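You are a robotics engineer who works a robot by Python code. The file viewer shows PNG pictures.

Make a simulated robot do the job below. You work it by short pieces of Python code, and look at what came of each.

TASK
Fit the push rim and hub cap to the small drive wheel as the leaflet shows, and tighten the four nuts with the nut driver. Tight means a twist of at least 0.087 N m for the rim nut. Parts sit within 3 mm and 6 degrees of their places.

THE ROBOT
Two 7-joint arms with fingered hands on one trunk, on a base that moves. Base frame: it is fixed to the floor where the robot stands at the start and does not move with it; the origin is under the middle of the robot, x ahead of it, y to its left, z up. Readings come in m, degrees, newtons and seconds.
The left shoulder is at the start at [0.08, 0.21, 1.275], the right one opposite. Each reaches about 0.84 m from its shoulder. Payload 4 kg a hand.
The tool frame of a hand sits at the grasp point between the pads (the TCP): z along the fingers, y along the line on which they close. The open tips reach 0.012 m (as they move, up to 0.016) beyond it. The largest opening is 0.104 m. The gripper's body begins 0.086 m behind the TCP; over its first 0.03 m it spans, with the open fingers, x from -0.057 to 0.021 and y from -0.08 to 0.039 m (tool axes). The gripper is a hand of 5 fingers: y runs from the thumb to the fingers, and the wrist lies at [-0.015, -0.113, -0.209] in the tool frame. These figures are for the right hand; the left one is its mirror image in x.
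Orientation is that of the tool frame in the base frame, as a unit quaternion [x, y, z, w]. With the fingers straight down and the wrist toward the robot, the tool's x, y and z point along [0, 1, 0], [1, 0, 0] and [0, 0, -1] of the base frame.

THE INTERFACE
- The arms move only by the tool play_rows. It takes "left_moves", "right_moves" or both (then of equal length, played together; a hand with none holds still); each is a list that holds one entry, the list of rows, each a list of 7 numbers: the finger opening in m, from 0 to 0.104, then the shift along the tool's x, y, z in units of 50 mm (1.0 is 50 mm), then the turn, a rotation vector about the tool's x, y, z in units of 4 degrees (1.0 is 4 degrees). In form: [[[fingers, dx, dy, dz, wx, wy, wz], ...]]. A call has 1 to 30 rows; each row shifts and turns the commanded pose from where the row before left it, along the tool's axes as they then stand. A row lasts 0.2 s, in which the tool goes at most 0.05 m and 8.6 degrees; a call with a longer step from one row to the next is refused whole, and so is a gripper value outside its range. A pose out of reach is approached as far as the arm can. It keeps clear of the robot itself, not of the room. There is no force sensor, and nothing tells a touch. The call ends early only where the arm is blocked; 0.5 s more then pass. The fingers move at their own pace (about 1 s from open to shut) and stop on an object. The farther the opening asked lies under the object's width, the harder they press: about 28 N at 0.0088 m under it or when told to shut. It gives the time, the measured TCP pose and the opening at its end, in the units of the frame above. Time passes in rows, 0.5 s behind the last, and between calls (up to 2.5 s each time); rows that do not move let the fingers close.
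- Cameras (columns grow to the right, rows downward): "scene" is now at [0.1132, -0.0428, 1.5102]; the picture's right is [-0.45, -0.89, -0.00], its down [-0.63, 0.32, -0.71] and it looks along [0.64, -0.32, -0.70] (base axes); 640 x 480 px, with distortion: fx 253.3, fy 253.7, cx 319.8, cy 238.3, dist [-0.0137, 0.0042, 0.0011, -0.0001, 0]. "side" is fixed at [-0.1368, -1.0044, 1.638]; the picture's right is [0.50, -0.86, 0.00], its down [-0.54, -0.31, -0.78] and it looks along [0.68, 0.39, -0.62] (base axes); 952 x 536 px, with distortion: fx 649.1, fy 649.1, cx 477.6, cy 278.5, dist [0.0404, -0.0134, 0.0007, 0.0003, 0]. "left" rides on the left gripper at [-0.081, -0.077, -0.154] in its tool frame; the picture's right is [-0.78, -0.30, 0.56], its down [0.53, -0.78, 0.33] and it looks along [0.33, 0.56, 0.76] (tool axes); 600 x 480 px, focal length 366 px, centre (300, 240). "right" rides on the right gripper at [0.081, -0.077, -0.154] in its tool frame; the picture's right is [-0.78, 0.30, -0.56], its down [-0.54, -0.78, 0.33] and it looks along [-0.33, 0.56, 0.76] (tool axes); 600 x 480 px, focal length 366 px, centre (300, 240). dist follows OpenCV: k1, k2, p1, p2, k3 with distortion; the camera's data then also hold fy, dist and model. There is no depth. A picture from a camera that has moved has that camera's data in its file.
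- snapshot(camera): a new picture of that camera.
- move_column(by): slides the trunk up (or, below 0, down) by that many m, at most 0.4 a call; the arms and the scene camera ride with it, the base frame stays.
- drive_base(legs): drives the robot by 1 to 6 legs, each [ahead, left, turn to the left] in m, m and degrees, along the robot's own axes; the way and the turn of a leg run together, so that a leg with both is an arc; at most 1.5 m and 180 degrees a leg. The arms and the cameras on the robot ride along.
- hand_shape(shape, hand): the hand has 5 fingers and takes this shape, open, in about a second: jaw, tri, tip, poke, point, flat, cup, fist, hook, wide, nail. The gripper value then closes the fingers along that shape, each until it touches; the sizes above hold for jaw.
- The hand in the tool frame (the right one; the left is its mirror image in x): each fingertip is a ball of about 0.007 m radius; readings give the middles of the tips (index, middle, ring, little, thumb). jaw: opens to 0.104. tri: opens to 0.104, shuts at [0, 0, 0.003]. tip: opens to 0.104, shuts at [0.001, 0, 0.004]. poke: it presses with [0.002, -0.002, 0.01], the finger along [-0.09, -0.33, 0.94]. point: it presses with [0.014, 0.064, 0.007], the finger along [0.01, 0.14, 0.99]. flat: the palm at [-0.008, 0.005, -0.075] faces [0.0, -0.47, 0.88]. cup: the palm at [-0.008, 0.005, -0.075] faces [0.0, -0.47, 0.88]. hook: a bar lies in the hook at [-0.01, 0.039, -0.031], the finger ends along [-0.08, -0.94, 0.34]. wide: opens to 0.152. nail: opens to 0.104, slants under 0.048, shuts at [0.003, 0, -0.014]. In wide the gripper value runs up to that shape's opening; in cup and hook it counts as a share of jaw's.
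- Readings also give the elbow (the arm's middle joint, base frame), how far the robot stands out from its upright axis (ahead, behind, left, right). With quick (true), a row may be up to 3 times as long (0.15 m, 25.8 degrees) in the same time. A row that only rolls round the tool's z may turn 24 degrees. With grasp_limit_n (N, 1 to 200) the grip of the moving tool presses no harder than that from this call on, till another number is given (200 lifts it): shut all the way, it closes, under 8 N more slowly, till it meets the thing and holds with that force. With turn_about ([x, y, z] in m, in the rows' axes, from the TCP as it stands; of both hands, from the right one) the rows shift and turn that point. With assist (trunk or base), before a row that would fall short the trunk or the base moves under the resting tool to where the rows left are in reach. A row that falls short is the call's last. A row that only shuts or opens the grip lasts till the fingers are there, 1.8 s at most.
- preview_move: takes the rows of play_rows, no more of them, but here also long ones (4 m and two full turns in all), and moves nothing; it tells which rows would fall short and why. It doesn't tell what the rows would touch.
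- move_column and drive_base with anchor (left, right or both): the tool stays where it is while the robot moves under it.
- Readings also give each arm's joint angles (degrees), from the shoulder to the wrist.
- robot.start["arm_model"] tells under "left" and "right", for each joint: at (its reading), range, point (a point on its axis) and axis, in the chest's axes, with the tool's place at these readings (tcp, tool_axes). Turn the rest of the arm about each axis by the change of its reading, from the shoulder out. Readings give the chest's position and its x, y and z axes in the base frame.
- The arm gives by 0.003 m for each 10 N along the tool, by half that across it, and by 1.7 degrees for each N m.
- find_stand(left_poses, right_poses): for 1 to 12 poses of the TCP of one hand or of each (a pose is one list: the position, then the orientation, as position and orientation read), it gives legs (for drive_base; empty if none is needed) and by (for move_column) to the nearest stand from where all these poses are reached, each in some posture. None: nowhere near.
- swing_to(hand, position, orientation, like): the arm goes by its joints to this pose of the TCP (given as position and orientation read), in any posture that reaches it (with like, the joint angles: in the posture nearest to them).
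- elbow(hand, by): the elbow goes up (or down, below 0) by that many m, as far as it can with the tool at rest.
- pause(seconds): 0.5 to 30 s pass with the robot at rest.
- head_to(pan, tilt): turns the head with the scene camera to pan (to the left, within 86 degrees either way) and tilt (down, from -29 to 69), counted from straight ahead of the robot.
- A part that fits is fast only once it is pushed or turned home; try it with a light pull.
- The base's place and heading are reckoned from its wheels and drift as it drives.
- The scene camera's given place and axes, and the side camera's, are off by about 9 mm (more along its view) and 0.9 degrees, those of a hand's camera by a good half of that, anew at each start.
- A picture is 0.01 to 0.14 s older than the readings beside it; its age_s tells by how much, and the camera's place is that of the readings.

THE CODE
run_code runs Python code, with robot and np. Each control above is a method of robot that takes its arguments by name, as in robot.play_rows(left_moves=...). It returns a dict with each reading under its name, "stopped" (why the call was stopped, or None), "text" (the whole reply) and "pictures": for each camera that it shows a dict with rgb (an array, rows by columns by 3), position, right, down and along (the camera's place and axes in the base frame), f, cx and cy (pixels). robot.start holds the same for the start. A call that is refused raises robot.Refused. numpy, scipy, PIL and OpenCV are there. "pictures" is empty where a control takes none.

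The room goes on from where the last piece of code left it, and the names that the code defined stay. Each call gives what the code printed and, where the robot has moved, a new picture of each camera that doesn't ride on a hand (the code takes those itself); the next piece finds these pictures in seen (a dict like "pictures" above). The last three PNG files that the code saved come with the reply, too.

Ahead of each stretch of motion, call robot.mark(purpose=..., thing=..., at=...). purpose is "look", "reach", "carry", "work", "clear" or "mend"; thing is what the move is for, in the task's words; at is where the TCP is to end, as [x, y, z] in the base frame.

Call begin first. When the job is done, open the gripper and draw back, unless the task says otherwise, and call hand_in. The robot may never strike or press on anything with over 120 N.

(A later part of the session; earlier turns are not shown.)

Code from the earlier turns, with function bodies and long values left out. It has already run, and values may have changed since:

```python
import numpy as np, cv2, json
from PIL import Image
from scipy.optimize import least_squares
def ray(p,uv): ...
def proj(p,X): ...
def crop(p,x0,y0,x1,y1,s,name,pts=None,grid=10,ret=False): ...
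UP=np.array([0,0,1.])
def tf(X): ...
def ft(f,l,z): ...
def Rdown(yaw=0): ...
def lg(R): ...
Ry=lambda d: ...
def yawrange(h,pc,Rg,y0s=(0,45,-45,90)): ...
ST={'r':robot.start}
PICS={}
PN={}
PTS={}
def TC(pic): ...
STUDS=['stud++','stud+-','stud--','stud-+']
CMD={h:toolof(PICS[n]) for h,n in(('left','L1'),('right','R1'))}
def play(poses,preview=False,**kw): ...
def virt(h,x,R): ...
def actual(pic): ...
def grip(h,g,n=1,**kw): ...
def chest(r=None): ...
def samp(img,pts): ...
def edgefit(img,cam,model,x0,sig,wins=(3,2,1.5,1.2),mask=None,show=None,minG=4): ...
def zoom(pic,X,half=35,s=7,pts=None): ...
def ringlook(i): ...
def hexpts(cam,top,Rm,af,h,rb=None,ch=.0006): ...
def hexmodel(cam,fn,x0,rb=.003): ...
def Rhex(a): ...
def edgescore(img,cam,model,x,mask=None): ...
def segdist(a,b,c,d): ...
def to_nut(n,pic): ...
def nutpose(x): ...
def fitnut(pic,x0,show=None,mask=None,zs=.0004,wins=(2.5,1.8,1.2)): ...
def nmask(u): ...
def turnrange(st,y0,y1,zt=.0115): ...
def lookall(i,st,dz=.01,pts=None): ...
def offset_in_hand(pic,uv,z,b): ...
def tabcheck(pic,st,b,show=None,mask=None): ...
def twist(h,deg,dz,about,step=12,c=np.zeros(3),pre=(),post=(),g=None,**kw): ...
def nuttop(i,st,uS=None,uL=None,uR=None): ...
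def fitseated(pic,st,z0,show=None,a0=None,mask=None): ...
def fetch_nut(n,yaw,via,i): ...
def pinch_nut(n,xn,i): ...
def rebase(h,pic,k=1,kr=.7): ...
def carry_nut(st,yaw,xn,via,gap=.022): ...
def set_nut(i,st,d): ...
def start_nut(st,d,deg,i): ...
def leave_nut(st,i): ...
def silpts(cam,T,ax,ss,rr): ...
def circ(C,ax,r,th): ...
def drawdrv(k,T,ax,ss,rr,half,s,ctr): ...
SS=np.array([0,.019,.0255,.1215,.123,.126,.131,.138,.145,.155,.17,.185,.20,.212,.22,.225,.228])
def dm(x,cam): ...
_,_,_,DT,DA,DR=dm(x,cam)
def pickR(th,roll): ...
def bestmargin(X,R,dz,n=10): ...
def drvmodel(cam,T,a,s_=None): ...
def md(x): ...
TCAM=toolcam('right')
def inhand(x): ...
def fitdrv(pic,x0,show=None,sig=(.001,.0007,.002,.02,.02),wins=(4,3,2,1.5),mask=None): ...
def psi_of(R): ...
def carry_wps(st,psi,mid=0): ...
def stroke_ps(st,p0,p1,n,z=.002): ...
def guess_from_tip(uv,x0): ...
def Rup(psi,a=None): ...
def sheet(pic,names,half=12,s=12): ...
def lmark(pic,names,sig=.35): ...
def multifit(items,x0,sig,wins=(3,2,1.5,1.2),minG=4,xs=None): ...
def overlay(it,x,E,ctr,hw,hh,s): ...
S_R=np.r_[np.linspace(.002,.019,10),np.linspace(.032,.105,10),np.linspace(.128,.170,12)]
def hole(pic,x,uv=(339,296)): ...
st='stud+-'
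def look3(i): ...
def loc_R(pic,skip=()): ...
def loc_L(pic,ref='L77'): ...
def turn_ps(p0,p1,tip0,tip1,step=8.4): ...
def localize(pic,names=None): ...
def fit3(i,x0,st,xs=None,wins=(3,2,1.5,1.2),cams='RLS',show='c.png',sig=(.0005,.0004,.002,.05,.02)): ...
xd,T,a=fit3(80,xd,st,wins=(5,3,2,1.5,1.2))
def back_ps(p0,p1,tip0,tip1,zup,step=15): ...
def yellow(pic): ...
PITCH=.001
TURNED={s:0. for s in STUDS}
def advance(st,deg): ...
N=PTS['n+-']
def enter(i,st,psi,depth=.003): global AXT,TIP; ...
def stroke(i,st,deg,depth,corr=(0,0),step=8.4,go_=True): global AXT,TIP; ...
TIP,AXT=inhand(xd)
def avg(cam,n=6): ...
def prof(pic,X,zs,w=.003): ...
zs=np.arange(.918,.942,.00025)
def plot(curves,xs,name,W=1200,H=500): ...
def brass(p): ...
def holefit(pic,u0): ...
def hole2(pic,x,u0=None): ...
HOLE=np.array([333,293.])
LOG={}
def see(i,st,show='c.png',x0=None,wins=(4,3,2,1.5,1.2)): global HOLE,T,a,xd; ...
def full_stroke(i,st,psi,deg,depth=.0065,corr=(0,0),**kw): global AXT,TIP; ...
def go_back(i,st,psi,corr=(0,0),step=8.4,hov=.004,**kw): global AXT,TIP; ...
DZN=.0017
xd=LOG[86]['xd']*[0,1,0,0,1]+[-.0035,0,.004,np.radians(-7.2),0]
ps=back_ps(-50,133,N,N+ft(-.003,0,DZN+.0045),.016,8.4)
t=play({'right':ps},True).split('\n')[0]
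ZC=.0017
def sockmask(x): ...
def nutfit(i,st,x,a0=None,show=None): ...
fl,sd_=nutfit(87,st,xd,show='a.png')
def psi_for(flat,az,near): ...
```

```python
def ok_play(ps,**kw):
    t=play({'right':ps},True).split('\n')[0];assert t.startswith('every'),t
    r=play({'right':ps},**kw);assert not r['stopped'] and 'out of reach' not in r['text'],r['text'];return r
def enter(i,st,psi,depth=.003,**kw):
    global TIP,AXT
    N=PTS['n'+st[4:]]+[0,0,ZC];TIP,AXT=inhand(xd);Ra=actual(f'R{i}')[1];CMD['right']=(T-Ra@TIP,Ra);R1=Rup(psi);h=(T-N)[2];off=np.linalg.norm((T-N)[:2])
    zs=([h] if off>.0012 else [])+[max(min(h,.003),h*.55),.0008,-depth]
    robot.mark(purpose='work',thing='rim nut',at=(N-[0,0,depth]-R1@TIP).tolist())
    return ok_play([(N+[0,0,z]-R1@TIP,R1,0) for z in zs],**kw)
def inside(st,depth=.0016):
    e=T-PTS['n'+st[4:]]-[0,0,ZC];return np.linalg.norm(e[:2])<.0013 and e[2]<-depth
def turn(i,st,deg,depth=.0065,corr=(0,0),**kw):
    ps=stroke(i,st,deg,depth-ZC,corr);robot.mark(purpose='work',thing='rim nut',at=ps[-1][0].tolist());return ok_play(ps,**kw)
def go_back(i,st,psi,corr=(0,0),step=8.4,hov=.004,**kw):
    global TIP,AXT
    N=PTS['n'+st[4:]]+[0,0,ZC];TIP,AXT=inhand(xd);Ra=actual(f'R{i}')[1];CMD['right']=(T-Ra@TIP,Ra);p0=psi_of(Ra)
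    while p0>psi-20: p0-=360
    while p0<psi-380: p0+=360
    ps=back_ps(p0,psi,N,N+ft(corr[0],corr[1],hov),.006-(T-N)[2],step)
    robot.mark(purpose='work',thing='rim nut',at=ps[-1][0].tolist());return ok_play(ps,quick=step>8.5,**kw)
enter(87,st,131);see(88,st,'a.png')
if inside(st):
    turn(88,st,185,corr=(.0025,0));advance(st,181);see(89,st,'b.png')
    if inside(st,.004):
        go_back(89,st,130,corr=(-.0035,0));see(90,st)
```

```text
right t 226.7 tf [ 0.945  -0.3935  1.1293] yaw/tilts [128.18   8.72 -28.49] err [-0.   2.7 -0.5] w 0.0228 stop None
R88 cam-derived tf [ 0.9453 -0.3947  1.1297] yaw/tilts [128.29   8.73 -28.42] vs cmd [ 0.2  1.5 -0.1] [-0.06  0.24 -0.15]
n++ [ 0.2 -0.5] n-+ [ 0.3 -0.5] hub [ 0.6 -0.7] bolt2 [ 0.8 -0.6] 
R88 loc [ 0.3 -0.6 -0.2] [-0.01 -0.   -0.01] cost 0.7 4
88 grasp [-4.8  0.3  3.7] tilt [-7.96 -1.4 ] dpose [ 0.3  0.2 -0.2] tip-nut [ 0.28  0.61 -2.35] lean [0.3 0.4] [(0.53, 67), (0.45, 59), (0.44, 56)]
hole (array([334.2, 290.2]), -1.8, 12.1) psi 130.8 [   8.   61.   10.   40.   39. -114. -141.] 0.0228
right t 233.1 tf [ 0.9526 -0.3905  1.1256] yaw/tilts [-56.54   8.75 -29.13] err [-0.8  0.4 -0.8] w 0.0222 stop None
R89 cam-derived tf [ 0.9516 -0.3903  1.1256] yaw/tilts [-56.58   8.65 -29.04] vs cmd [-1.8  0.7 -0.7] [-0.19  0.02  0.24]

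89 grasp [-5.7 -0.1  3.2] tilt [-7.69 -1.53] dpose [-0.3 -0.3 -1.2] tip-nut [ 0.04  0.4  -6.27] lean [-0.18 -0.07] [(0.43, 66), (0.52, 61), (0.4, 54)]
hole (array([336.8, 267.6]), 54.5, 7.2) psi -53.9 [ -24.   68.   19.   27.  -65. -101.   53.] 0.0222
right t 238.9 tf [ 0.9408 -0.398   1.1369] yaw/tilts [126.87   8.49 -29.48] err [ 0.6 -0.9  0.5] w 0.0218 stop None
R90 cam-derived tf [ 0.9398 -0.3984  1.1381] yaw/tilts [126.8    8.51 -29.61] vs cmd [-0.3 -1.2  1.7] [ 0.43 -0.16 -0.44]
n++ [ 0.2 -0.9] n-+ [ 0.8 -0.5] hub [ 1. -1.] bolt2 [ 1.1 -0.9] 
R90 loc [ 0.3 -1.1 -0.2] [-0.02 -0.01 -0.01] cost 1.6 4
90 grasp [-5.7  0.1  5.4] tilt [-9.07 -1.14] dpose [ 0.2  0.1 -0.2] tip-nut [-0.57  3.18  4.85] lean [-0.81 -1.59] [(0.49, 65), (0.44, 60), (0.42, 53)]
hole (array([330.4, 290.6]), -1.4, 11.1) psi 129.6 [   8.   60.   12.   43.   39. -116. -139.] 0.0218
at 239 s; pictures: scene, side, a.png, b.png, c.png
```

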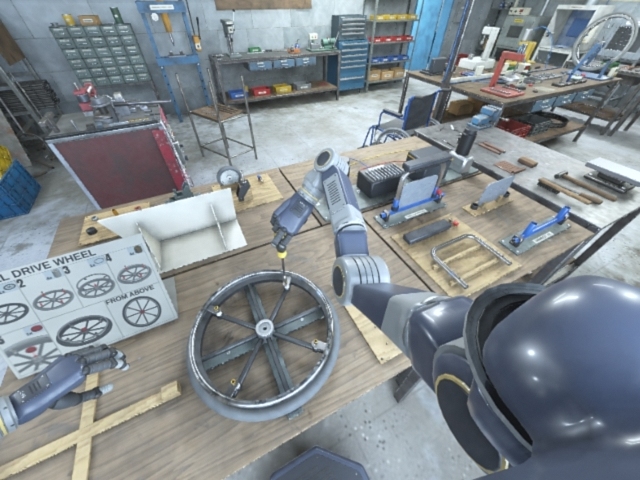

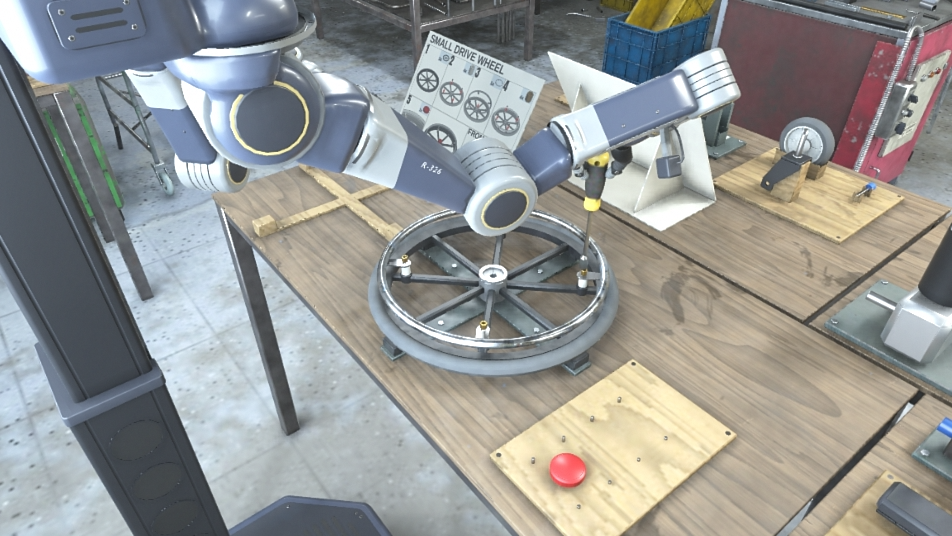

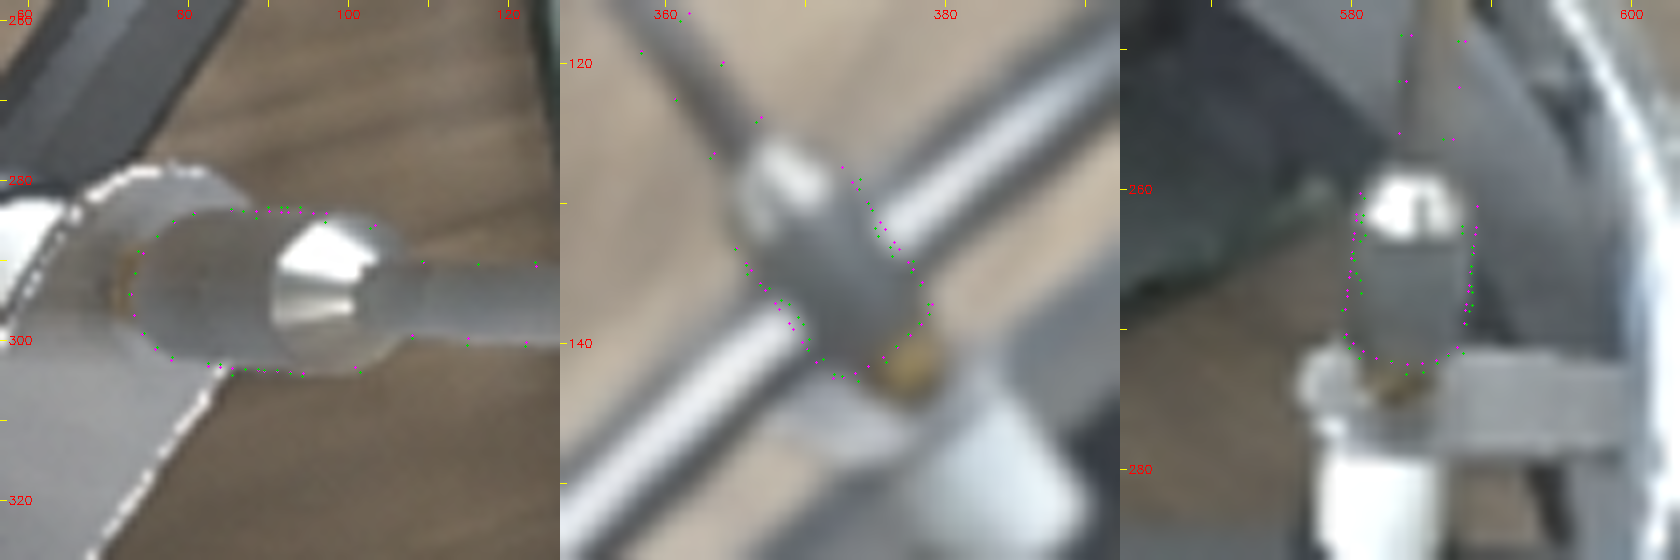

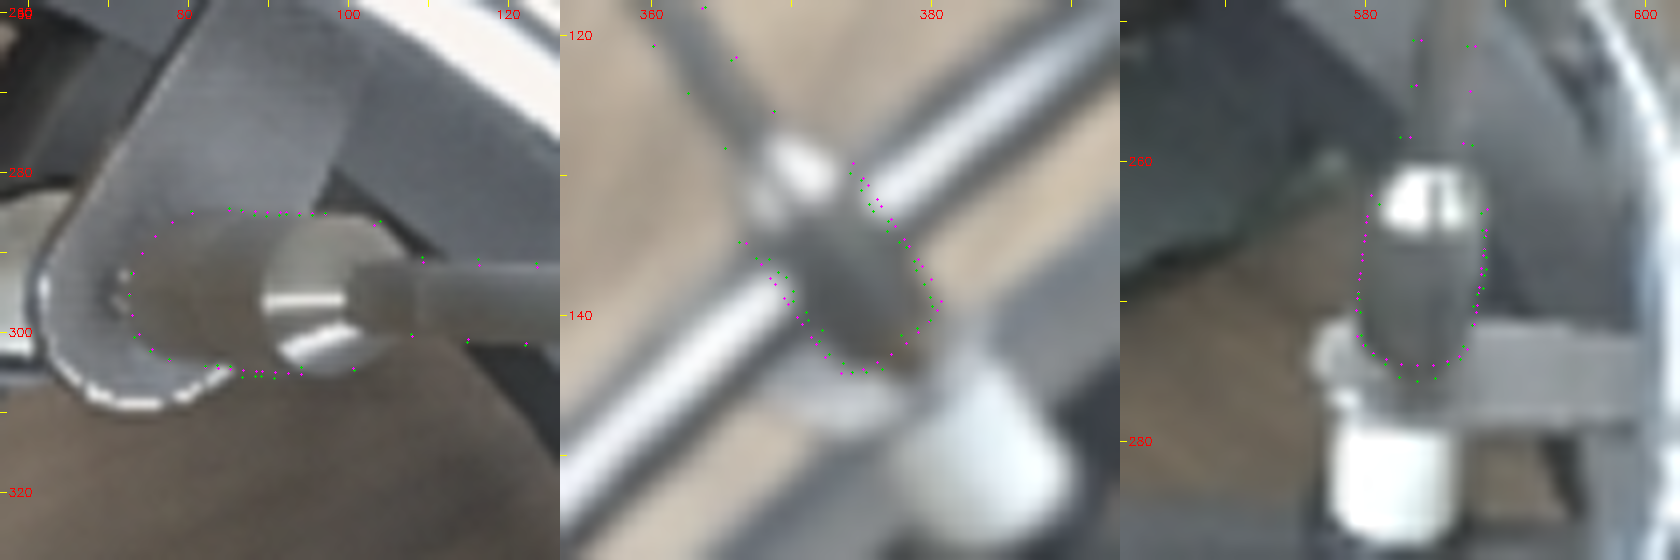

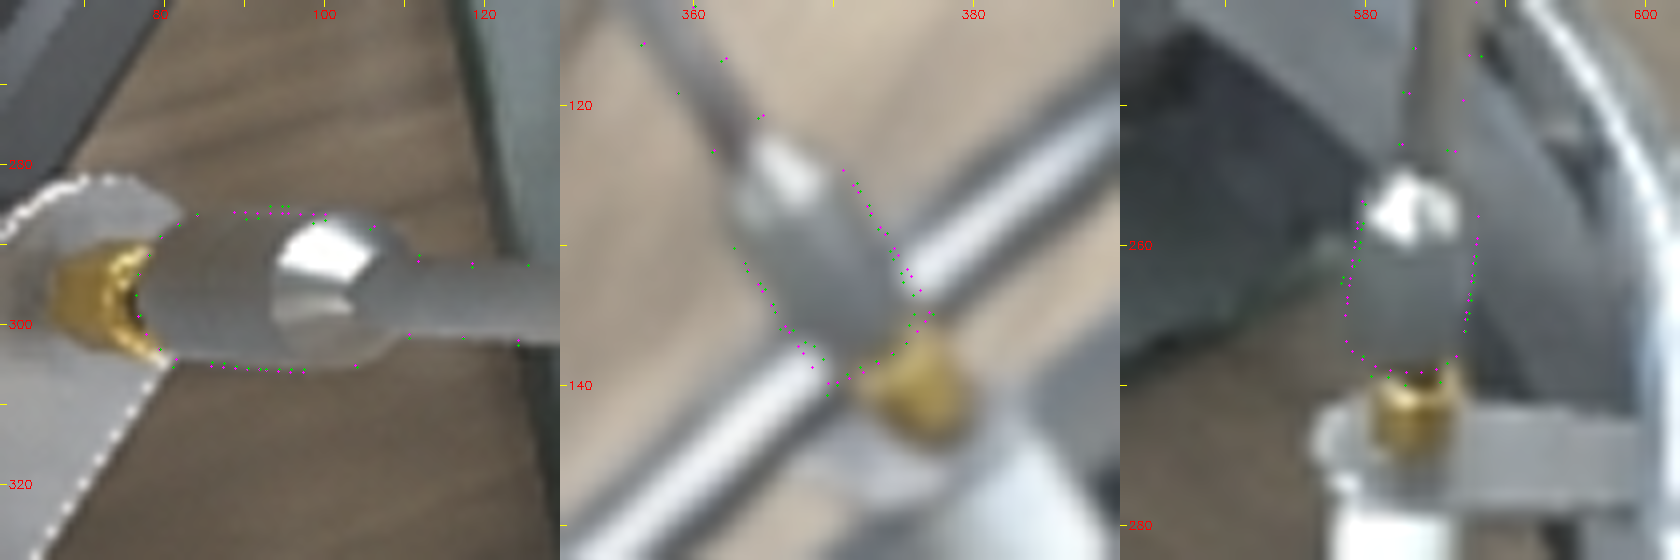

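```python
def holefit(pic,u0,dv=22):
    g=PICS[pic]['rgb'].astype(np.float32);g=cv2.GaussianBlur(g,(0,0),.6);th=np.radians(np.arange(-130,131,10));E=np.c_[np.cos(th),np.sin(th)]@np.array([[9.0,-.8],[-.6,8.3]]);n=E/np.linalg.norm(E,axis=1,keepdims=True)
    def sc(c): return np.percentile(np.sqrt(np.linalg.norm(samp(g,c+E+.8*n)-samp(g,c+E-.8*n),axis=1)),[10,20,30,40,50]).mean()
    best=max(((sc(np.array([u,v])),u,v) for u in np.arange(u0[0]-6,u0[0]+6.1,1) for v in np.arange(max(277,u0[1]-dv),u0[1]+dv+.1,1)))
    best=max(((sc(np.array([u,v])),u,v) for u in np.arange(best[1]-1,best[1]+1.01,.2) for v in np.arange(best[2]-1,best[2]+1.01,.2)))
    return np.array(best[1:]),best[0]
for k in('R86','R87','R88','R89','R90'): print(k,holefit(k,HOLE))
print(ST['r']['right_fingertips'])
Image.fromarray(np.vstack([crop(PICS[k],170,235,390,375,3,None,ret=True,grid=20) for k in('R77','R88','R90')])).save('a.png')
Image.fromarray(np.hstack([zoom(k,actual('R'+k[1:])[0],32,8) for k in('S80','S84','S89')])).save('b.png')
nutfit(90,st,xd)
```

```text
R86 (array([334. , 289.6]), np.float64(6.623654632568359))
R87 (array([334.4, 290.4]), np.float64(10.790593338012695))
R88 (array([334.4, 290.4]), np.float64(11.445590476989747))
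R89 (array([332.6, 290.8]), np.float64(6.130351715087891))
R90 (array([330.4, 290.8]), np.float64(10.040070991516114))
[[0.0083, 0.0168, 0.004], [-0.0091, 0.0184, 0.0037], [-0.0253, -0.0042, -0.0656], [-0.0378, -0.0065, -0.0701], [0.0009, -0.0208, 0.0026]]
90 nut side -0.61 dz 1.05 flat 4.0 +- 3.2 22 top z 937.4
at 239 s; pictures: a.png, b.png
```

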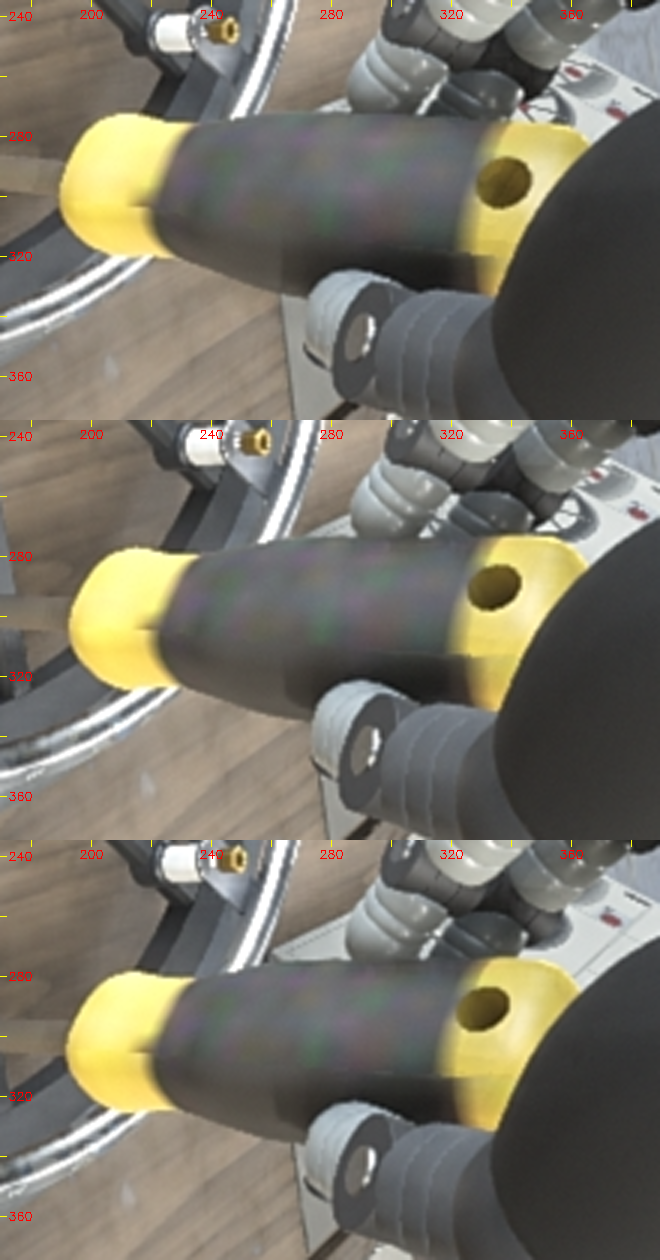

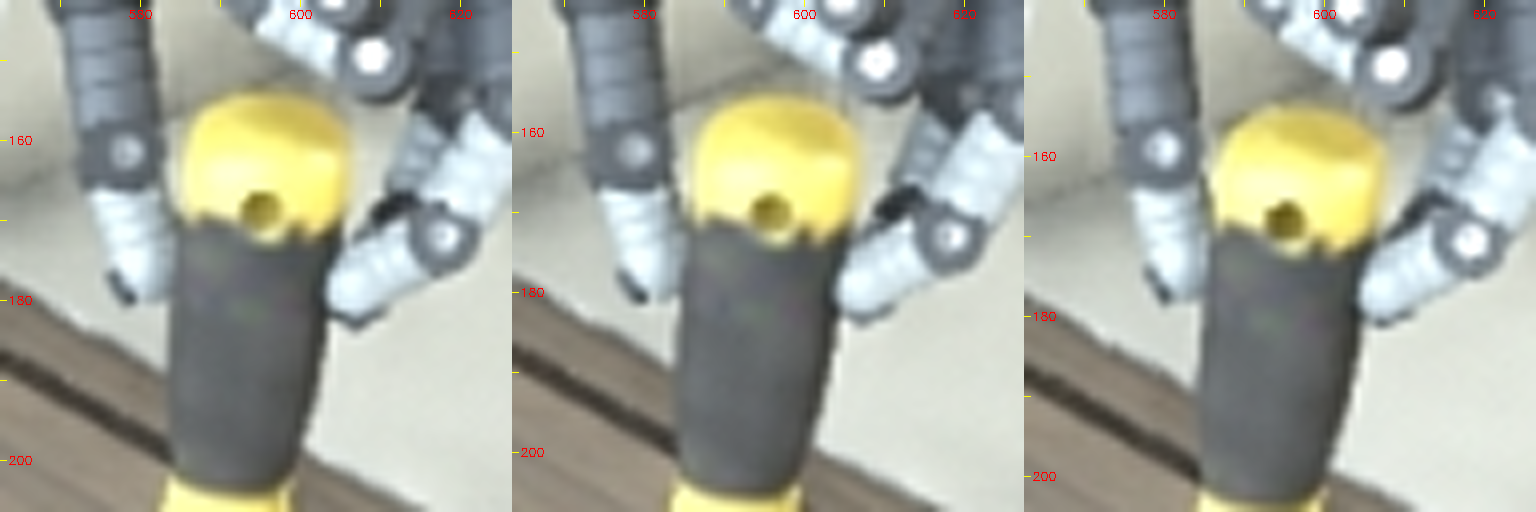

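```python
def graspview(i,k='L',half=42,s=8):
    xa,Ra=actual(f'R{i}');tips=np.array(PICS[f'R{i}']['read']['right_fingertips']);return zoom(f'{k}{i}',xa-[0,0,.02],half,s,xa+np.vstack([tips[[0,1,4]],[0,0,0]])@Ra.T)
Image.fromarray(np.hstack([graspview(i,half=35,s=7) for i in(78,85,90)])).save('a.png')
Image.fromarray(np.hstack([graspview(i,half=35,s=7) for i in(80,84,89)])).save('b.png')
for i in(74,75,77,78,79,80,81,83,84,85,86,87,88,89,90):
    r_=PICS[f'R{i}']['read'];print(i,r_['t'],r_['right_width'],(np.array(r_['right_fingertips'])[[0,1,4]]*1e3).round(1).tolist())
```

```text
74 180.2 0.0242 [[9.1, 19.5, 3.7], [-10.1, 18.8, 3.3], [0.2, -22.8, 2.8]]
75 181.5 0.0236 [[9.1, 19.5, 3.7], [-10.1, 18.8, 3.3], [0.2, -22.8, 2.8]]
77 189.1 0.0228 [[9.1, 17.6, 3.9], [-7.6, 19.0, 4.1], [0.2, -22.8, 2.8]]
78 190.4 0.0228 [[9.1, 17.6, 3.9], [-7.6, 19.0, 4.1], [1.2, -21.9, 2.9]]
79 191.5 0.0229 [[9.1, 17.6, 3.9], [-7.6, 19.0, 4.1], [1.2, -21.9, 2.9]]
80 197.8 0.0225 [[9.6, 17.7, 4.3], [-7.6, 19.0, 4.1], [1.7, -22.1, 2.7]]
81 202.1 0.0224 [[9.6, 17.7, 4.3], [-7.6, 19.0, 4.1], [1.7, -22.1, 2.7]]
83 203.3 0.0224 [[9.6, 17.7, 4.3], [-7.6, 19.0, 4.1], [1.7, -22.1, 2.7]]
84 209.2 0.0224 [[9.6, 16.5, 3.8], [-7.6, 19.0, 4.1], [1.2, -21.4, 2.8]]
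85 213.8 0.0227 [[9.6, 16.5, 3.8], [-7.6, 19.0, 4.1], [1.2, -21.4, 2.8]]
86 219.7 0.0236 [[8.0, 17.9, 3.9], [-9.2, 18.8, 4.2], [1.8, -21.2, 3.1]]
87 225.3 0.0229 [[8.0, 17.9, 3.9], [-10.4, 20.0, 3.6], [-0.4, -20.9, 3.0]]
88 226.7 0.0228 [[8.0, 17.9, 3.9], [-10.4, 20.0, 3.6], [-0.4, -20.9, 3.0]]
89 233.1 0.0222 [[8.3, 16.8, 4.0], [-9.1, 18.4, 3.7], [-0.4, -20.9, 3.0]]
90 238.9 0.0218 [[8.3, 16.8, 4.0], [-9.1, 18.4, 3.7], [0.9, -20.8, 2.6]]
at 239 s; pictures: a.png, b.png
```

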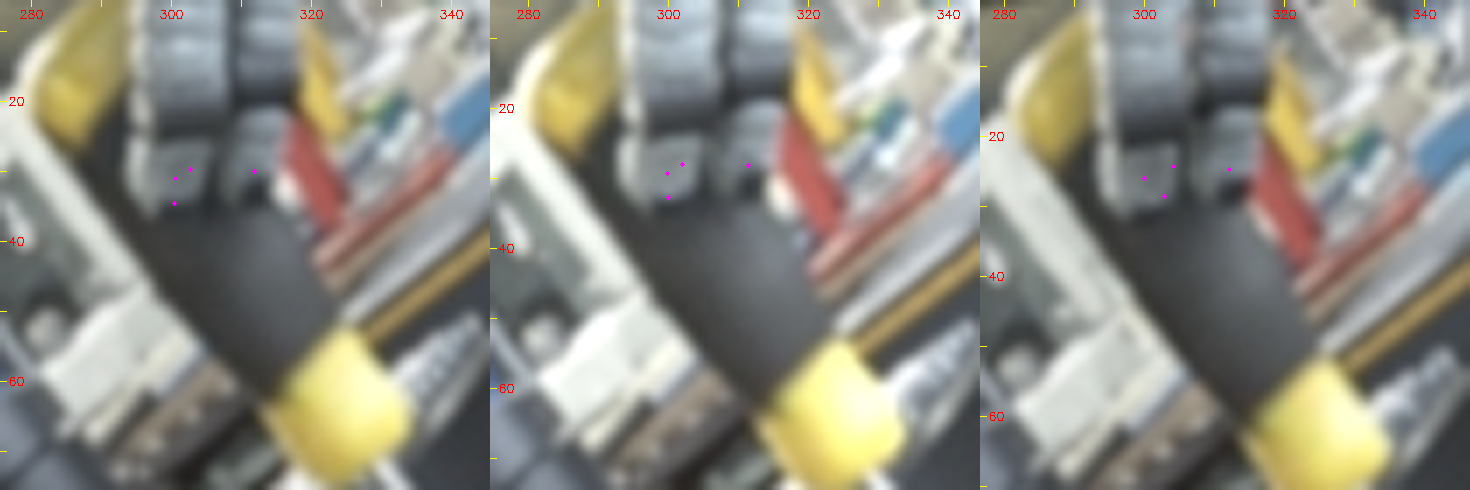

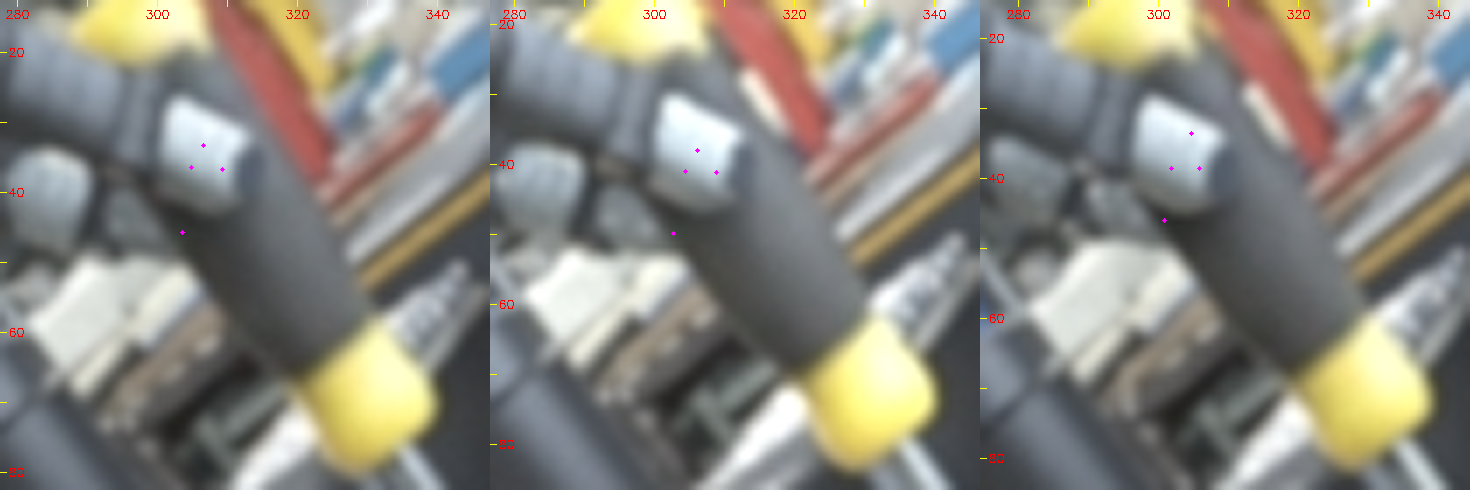

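```python
S_F=np.r_[np.linspace(.002,.019,12),np.linspace(.03,.115,10),np.linspace(.127,.142,6),np.linspace(.150,.175,5)]
def fit3(i,x0,st,wins=(3,2,1.5,1.2),cams='RLS',show='c.png',sig=None):
    xa,Ra=actual(f'R{i}');sp=.0003 if f'R{i}' in PN else .001
    def W(x): T,a=inhand(x[:5]);return xa+x[5:8]+Ra@T,-Ra@a
    items=[]
    for k in cams:
        if k=='R': items.append((PICS[f'R{i}']['rgb'],TCAM,lambda x:(lambda T,a:drvmodel(TCAM,T,-a,S_R))(*inhand(x[:5])),lambda u:u[:,0]<262,1))
        else: cam=TC(f'{k}{i}');items.append((cam['rgb'],cam,lambda x,cam=cam:drvmodel(cam,*W(x),S_F),None,.6))
    pr=np.r_[-.0025,-.0005,x0[2:],0,0,0]
    x,sd,rm,E=multifit(items,pr,np.r_[.001,.0007,.001,.05,.02,[sp]*3],wins,xs=np.r_[x0,0,0,0])
    T,a=W(x);print(i,'grasp',np.round(x[:3]*1e3,1),'tilt',np.round(np.degrees(x[3:5]),2),'dpose',np.round(tf(x[5:])*1e3,1),'tip-nut',np.round(tf(T-PTS['n'+st[4:]])*1e3,2),'lean',np.round(np.degrees(tf(a)[:2]),2),[r[0] for r in rm])
    if show:
        ims=[overlay(it,x,e,inhand(x[:5])[0]-inhand(x[:5])[1]*.012 if k=='R' else T+a*.006,*( (35,35,8) if k=='R' else (20,20,14))) for k,it,e in zip(cams,items,E)]
        if show=='h': ims=[overlay(it,x,e,inhand(x[:5])[0]-inhand(x[:5])[1]*.15 if k=='R' else T+a*.15,*( (56,56,5) if k=='R' else (28,28,10))) for k,it,e in zip(cams,items,E)];show='b.png'
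        Image.fromarray(np.hstack(ims)).save(show)
    return x[:5],T,a
_=fit3(79,np.array([-.0025,-.0004,.0026,np.radians(-4.28),np.radians(-.4)]),st,show=None)
for i in(88,89): _=fit3(i,LOG[i]['xd'],st,show=None)
xd,T,a=fit3(90,xd,st,show='h')
```

```text
79 grasp [-1.9 -0.6  2.4] tilt [-4.51 -0.35] dpose [0.1 0.1 0. ] tip-nut [ 0.28  0.31 -0.87] lean [ 0.14 -0.07] [0.61, 0.45, 0.42]
88 grasp [-4.   0.1  3.8] tilt [-8.24 -1.35] dpose [ 0.1  0.2 -0.1] tip-nut [ 0.24  0.62 -1.81] lean [0.13 0.18] [0.54, 0.43, 0.48]
89 grasp [-5.4 -0.3  2.7] tilt [-7.7  -1.51] dpose [-0.5 -0.6 -1.4] tip-nut [-0.06  0.33 -6.04] lean [-0.19 -0.05] [0.41, 0.49, 0.44]
90 grasp [-4.9 -0.4  5.4] tilt [-9.32 -1.01] dpose [ 0.3  0.2 -0.1] tip-nut [-0.49  3.3   5.08] lean [-0.92 -1.85] [0.48, 0.48, 0.43]
at 239 s; pictures: b.png
```

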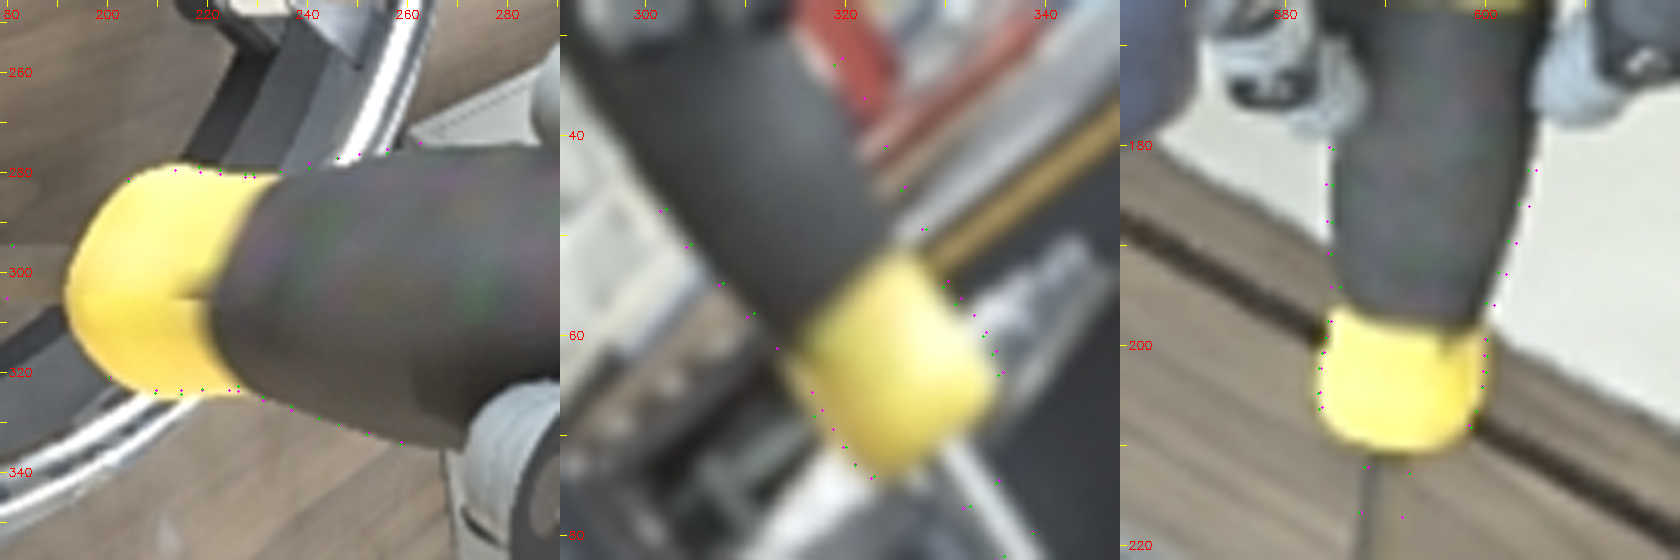

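```python
enter(90,st,129);see(91,st,'a.png')
if inside(st):
    dep=N[2]+ZC-.9258;print(dep)
    turn(91,st,184,depth=dep,corr=(.0025,0));advance(st,180);see(92,st,'c.png');print('tip z',T[2])
```

```text
right t 240.0 tf [ 0.9429 -0.395   1.1322] yaw/tilts [126.71   8.59 -27.11] err [-1.5  1.1  0.5] w 0.0218 stop None
R91 cam-derived tf [ 0.9425 -0.3943  1.1315] yaw/tilts [126.77   8.68 -27.13] vs cmd [-1.9  1.8 -0.2] [-0.17  0.36  0.11]
n++ [-0.5 -1.4] n-+ [-0.  -1.3] hub [ 0.2 -1.2] bolt2 [ 0.2 -1.3] 
R91 loc [ 1.  -0.8  0.1] [-0.01 -0.02 -0.03] cost 2.1 4
91 grasp [-3.8 -0.7  5. ] tilt [-10.06  -1.18] dpose [ 0.2  0.  -0.1] tip-nut [ 0.32  0.62 -0.82] lean [-0.41 -0.04] [0.5, 0.43, 0.45]
hole (array([330.2, 290.4]), -3.3, 10.3) psi 129.1 [   8.   61.   11.   42.   38. -114. -138.] 0.0218
0.012239252057658967
right t 246.0 tf [ 0.9523 -0.3919  1.1232] yaw/tilts [-56.94   8.39 -26.89] err [-0.6  0.7  1.8] w 0.0219 stop None
R92 cam-derived tf [ 0.9514 -0.3922  1.1221] yaw/tilts [-56.96   8.33 -26.75] vs cmd [-1.4  0.4  0.7] [ 0.04 -0.14  0.24]

92 grasp [-6.  -0.6  3.7] tilt [-9.91 -1.5 ] dpose [ 0.5 -0.3 -1.3] tip-nut [ -0.14   0.12 -10.27] lean [-0.05 -0.43] [0.45, 0.53, 0.42]
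hole (array([330.2, 290.4]), 1.5, 5.6) psi -54.7 [ -23.   67.   18.   29.  -63. -101.   54.] 0.0219
tip z 0.9255664153892735
at 246 s; pictures: scene, side, a.png, c.png
```

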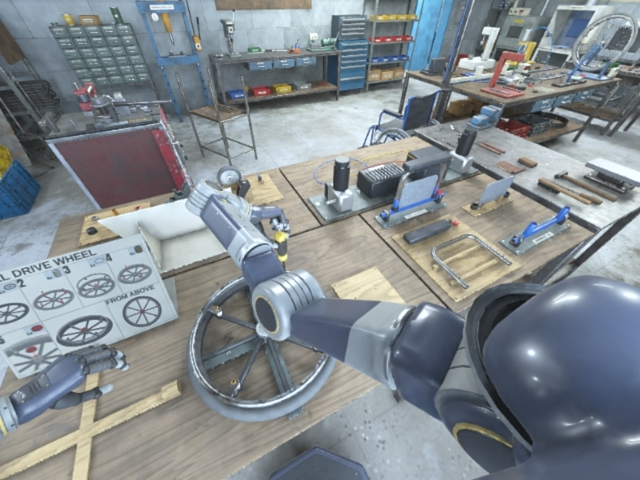

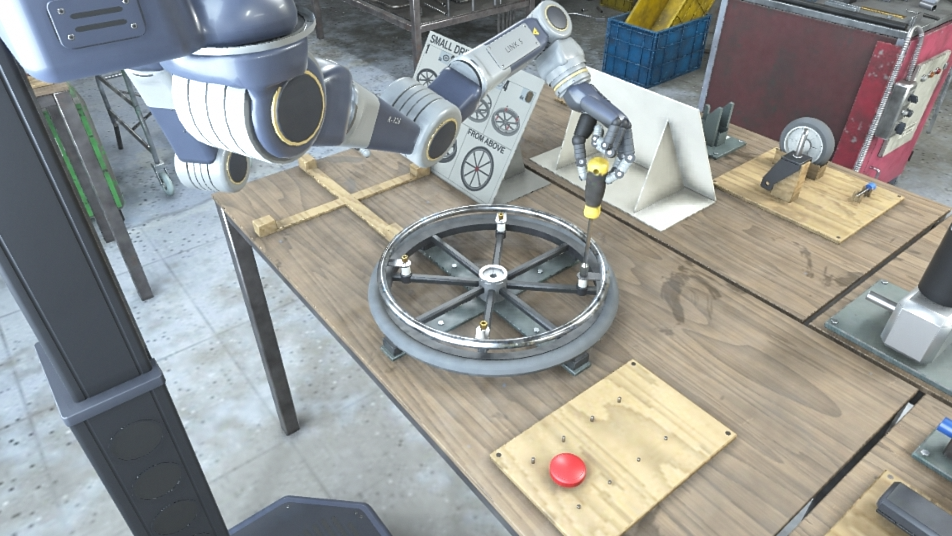

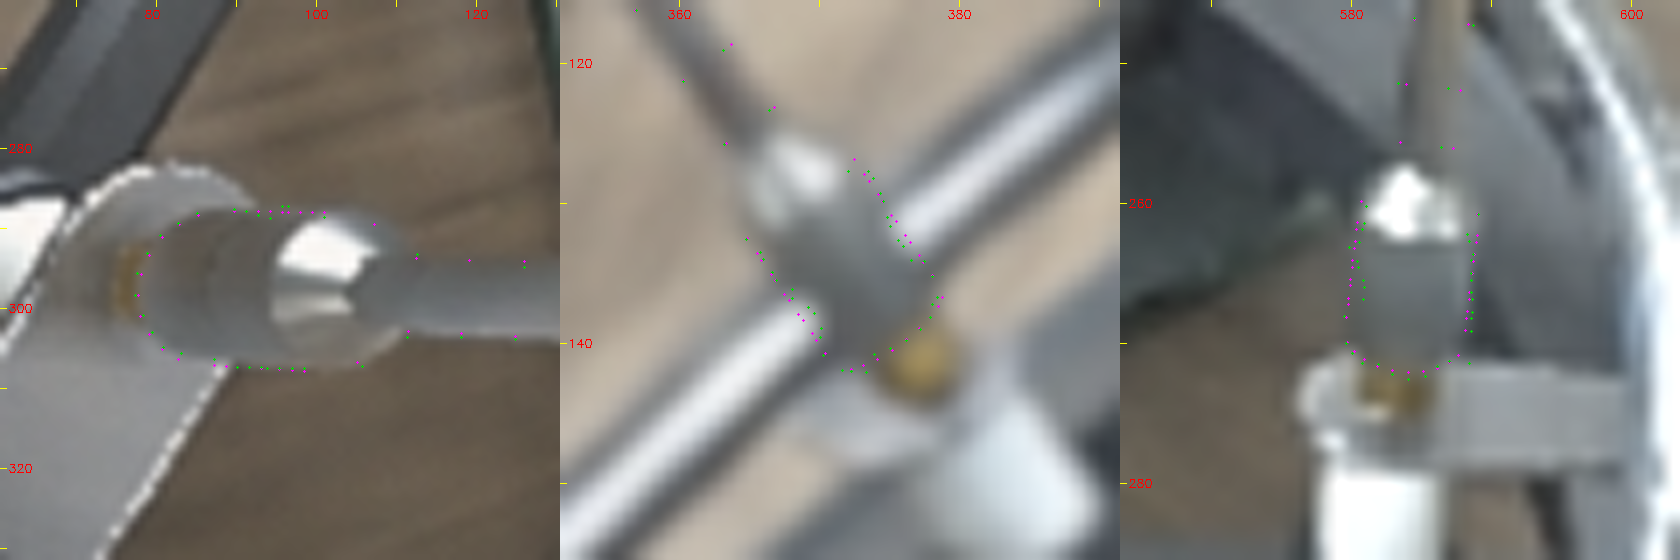

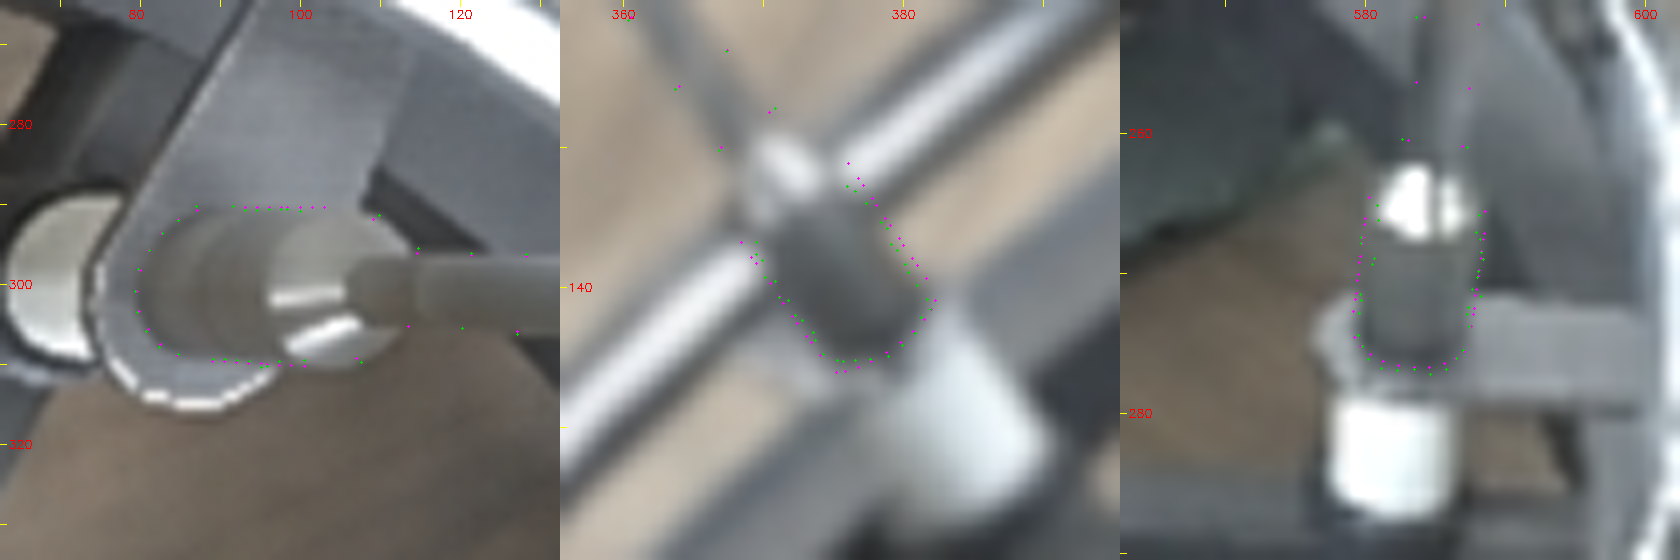

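```python
robot.mark(purpose='work',thing='nut driver',at=CMD['right'][0].tolist())
grip('right',.042)
def stand_fit(i,st,a0=None,z0=None,show='c.png',wins=(6,4,3,2,1.5),cams='RLS'):
    """the driver standing on its nut: foot and lean in the room"""
    N=PTS['n'+st[4:]];sp=.0003 if f'R{i}' in PN else .001;a0=np.zeros(2) if a0 is None else a0;z0=.925 if z0 is None else z0
    def W(x): a=np.r_[x[3:5],1];return np.r_[N[:2]+x[:2],z0+x[2]],a/np.linalg.norm(a)
    items=[]
    for k in cams:
        cam=TC(f'{k}{i}')
        if k=='R': items.append((cam['rgb'],cam,lambda x,cam=cam:drvmodel(cam,W(x)[0]-x[5:8],W(x)[1],S_R),lambda u:u[:,0]<262,1))
        else: items.append((cam['rgb'],cam,lambda x,cam=cam:drvmodel(cam,*W(x),S_F),None,.5))
    x,sd,rm,E=multifit(items,np.r_[0,0,0,a0,0,0,0],[.0005,.0005,.001,.05,.05,sp,sp,sp],wins)
    T,a=W(x);xa,Ra=actual(f'R{i}');xa=xa+x[5:8]
    print(i,'foot',np.round(tf(x[:3])*1e3,1),'z %.1f'%(T[2]*1e3),'lean',np.round(np.degrees(tf(a)[:2]),2),'dpose',np.round(tf(x[5:])*1e3,1),[r[0] for r in rm])
    if show:
        Image.fromarray(np.hstack([overlay(it,x,e,T+a*(.125 if k=='R' else .11),*{'R':(175,70,4),'L':(56,70,4),'S':(35,70,4)}[k]) for k,it,e in zip(cams,items,E)])).save(show)
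    return T,a,xa,Ra
look3(93);loc_L('L93');Ts,As,xa,Ra=stand_fit(93,st,a[:2])
```

```text
right t 247.5 tf [ 0.9521 -0.3922  1.1228] yaw/tilts [-56.94   8.39 -26.89] err [-0.7  0.4  1.4] w 0.0419 stop None
R93 cam-derived tf [ 0.9514 -0.3925  1.1217] yaw/tilts [-56.96   8.26 -26.77] vs cmd [-1.4  0.1  0.3] [-0.03 -0.15  0.24]
93 foot [0.1 0.3 0.4] z 925.4 lean [-0.21 -0.04] dpose [ 0.9  0.4 -0.6] [0.43, 0.55, 0.45]
at 248 s; pictures: scene, side
```

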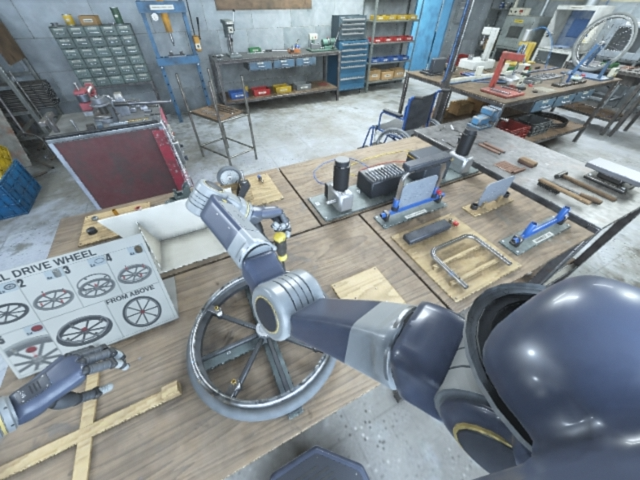

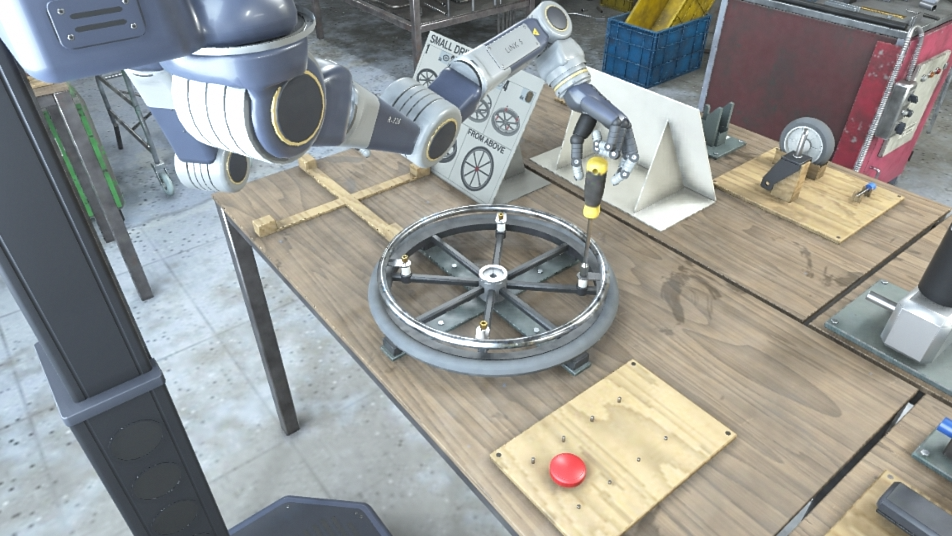

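```python
GC=np.array([-.0005,-.0007,0]);SG=.197
def hpose(psi,P,th=0,g=0):
    """hand pose with the handle's grasp point P on the (upright) axis"""
    R=Rdown(psi)@Ry(-th);gc=GC+np.array([-.001,0,.0007])*th/33
    return (P-R@gc,R,g)
def ease(n):
    wt=np.ones(n)
    if n>=6: wt[[0,-1]]=.4;wt[[1,-2]]=.8
    elif n>=3: wt[[0,-1]]=.6
    return np.cumsum(wt)/wt.sum()
def nrows(deg,step):
    n=max(1,int(np.ceil(abs(deg)/step)))
    while np.diff(np.r_[0,ease(n)]).max()*abs(deg)>step: n+=1
    return n
Pg=Ts+As*SG
for hi,lo in((150,-60),(160,-70),(170,-80)):
    ps=[hpose(-55+(hi+55)*k,Pg,28*(1-k),.05) for k in ease(14)]+[hpose(hi+(lo-hi)*k,Pg) for k in ease(14)]
    print(hi,lo,play({'right':ps},True).split('\n')[0])
c,Rc=chest()
for th in(0,15,33):
    print(th,{s:yawrange('right',Rc.T@(PTS[s]*[1,1,0]+[0,0,1.122]-c),Rc.T@Rdown(0)@Ry(-th)) for s in STUDS})
```

```text
150 -60 right hand would fall short: row 12, 13, 14, 15, 16, 17 (row 12: joint 4 at its end (1 is at the shoulder); short by 0.001 m and 5.0 degrees; another posture of the arm reaches the last pose; with assist the robot looks for a place from which the rows are in reach)
160 -70 right hand would fall short: row 12, 13, 14, 15, 16, 17 (row 12: joint 4 at its end (1 is at the shoulder); short by 0.002 m and 12.0 degrees; another posture of the arm reaches the last pose; with assist the robot looks for a place from which the rows are in reach)
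170 -80 right hand would fall short: row 12, 13, 14, 15, 16, 17 (row 12: joint 4 at its end (1 is at the shoulder); short by 0.002 m and 19.0 degrees; another posture of the arm reaches the last pose; with assist the robot looks for a place from which the rows are in reach)
0 {'stud++': [-60, 100], 'stud+-': [-120, 110], 'stud--': [-210, 230], 'stud-+': [-150, 240]}
15 {'stud++': [-30, 130], 'stud+-': [-90, 130], 'stud--': [-240, 210], 'stud-+': [-170, 230]}
33 {'stud++': [-10, 140], 'stud+-': [-60, 150], 'stud--': [-300, 130], 'stud-+': [-80, 210]}
at 248 s; pictures: scene, side
```

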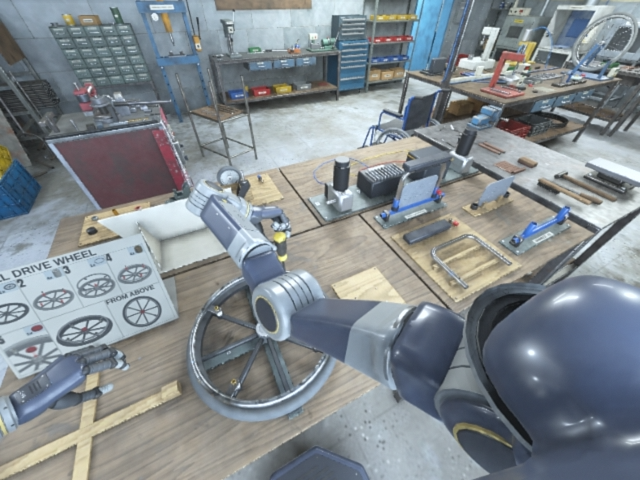

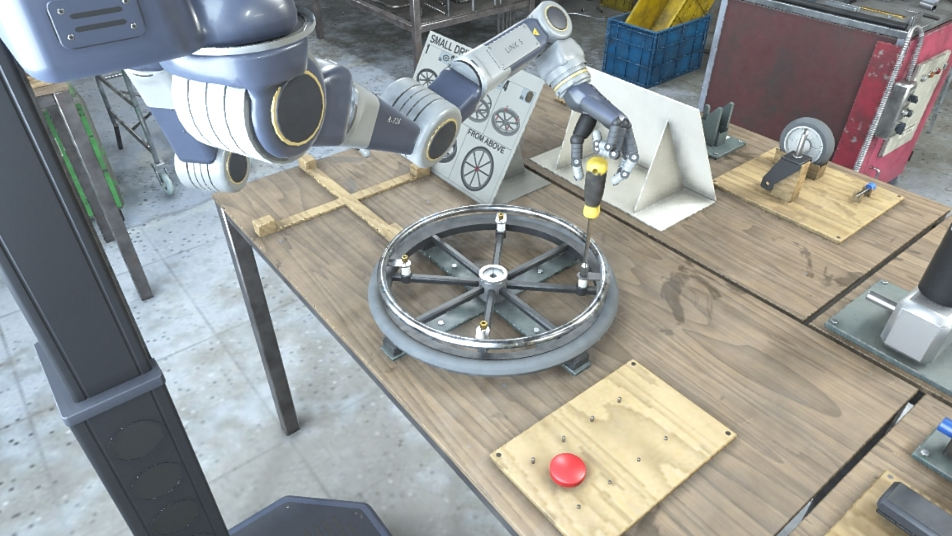

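```python
for hi,lo in((115,-120),(110,-115),(105,-110),(100,-105)):
    ps=[hpose(-55+(hi+55)*k,Pg,28*(1-k),.05) for k in ease(14)]+[hpose(hi+(lo-hi)*k,Pg) for k in ease(14)]
    print(hi,lo,play({'right':ps},True).split('\n')[0])
vc=virt('right',*hpose(105,Pg)[:2]);print(np.round(proj(vc,Ts+np.outer([0,.02,.125,.15,.18,.214,.228],As))))
```

```text
115 -120 every row is in reach
110 -115 every row is in reach
105 -110 every row is in reach
100 -105 every row is in reach
[[183. 347.]
 [190. 344.]
 [242. 325.]
 [260. 319.]
 [285. 309.]
 [323. 295.]
 [342. 288.]]
at 248 s; pictures: scene, side
```

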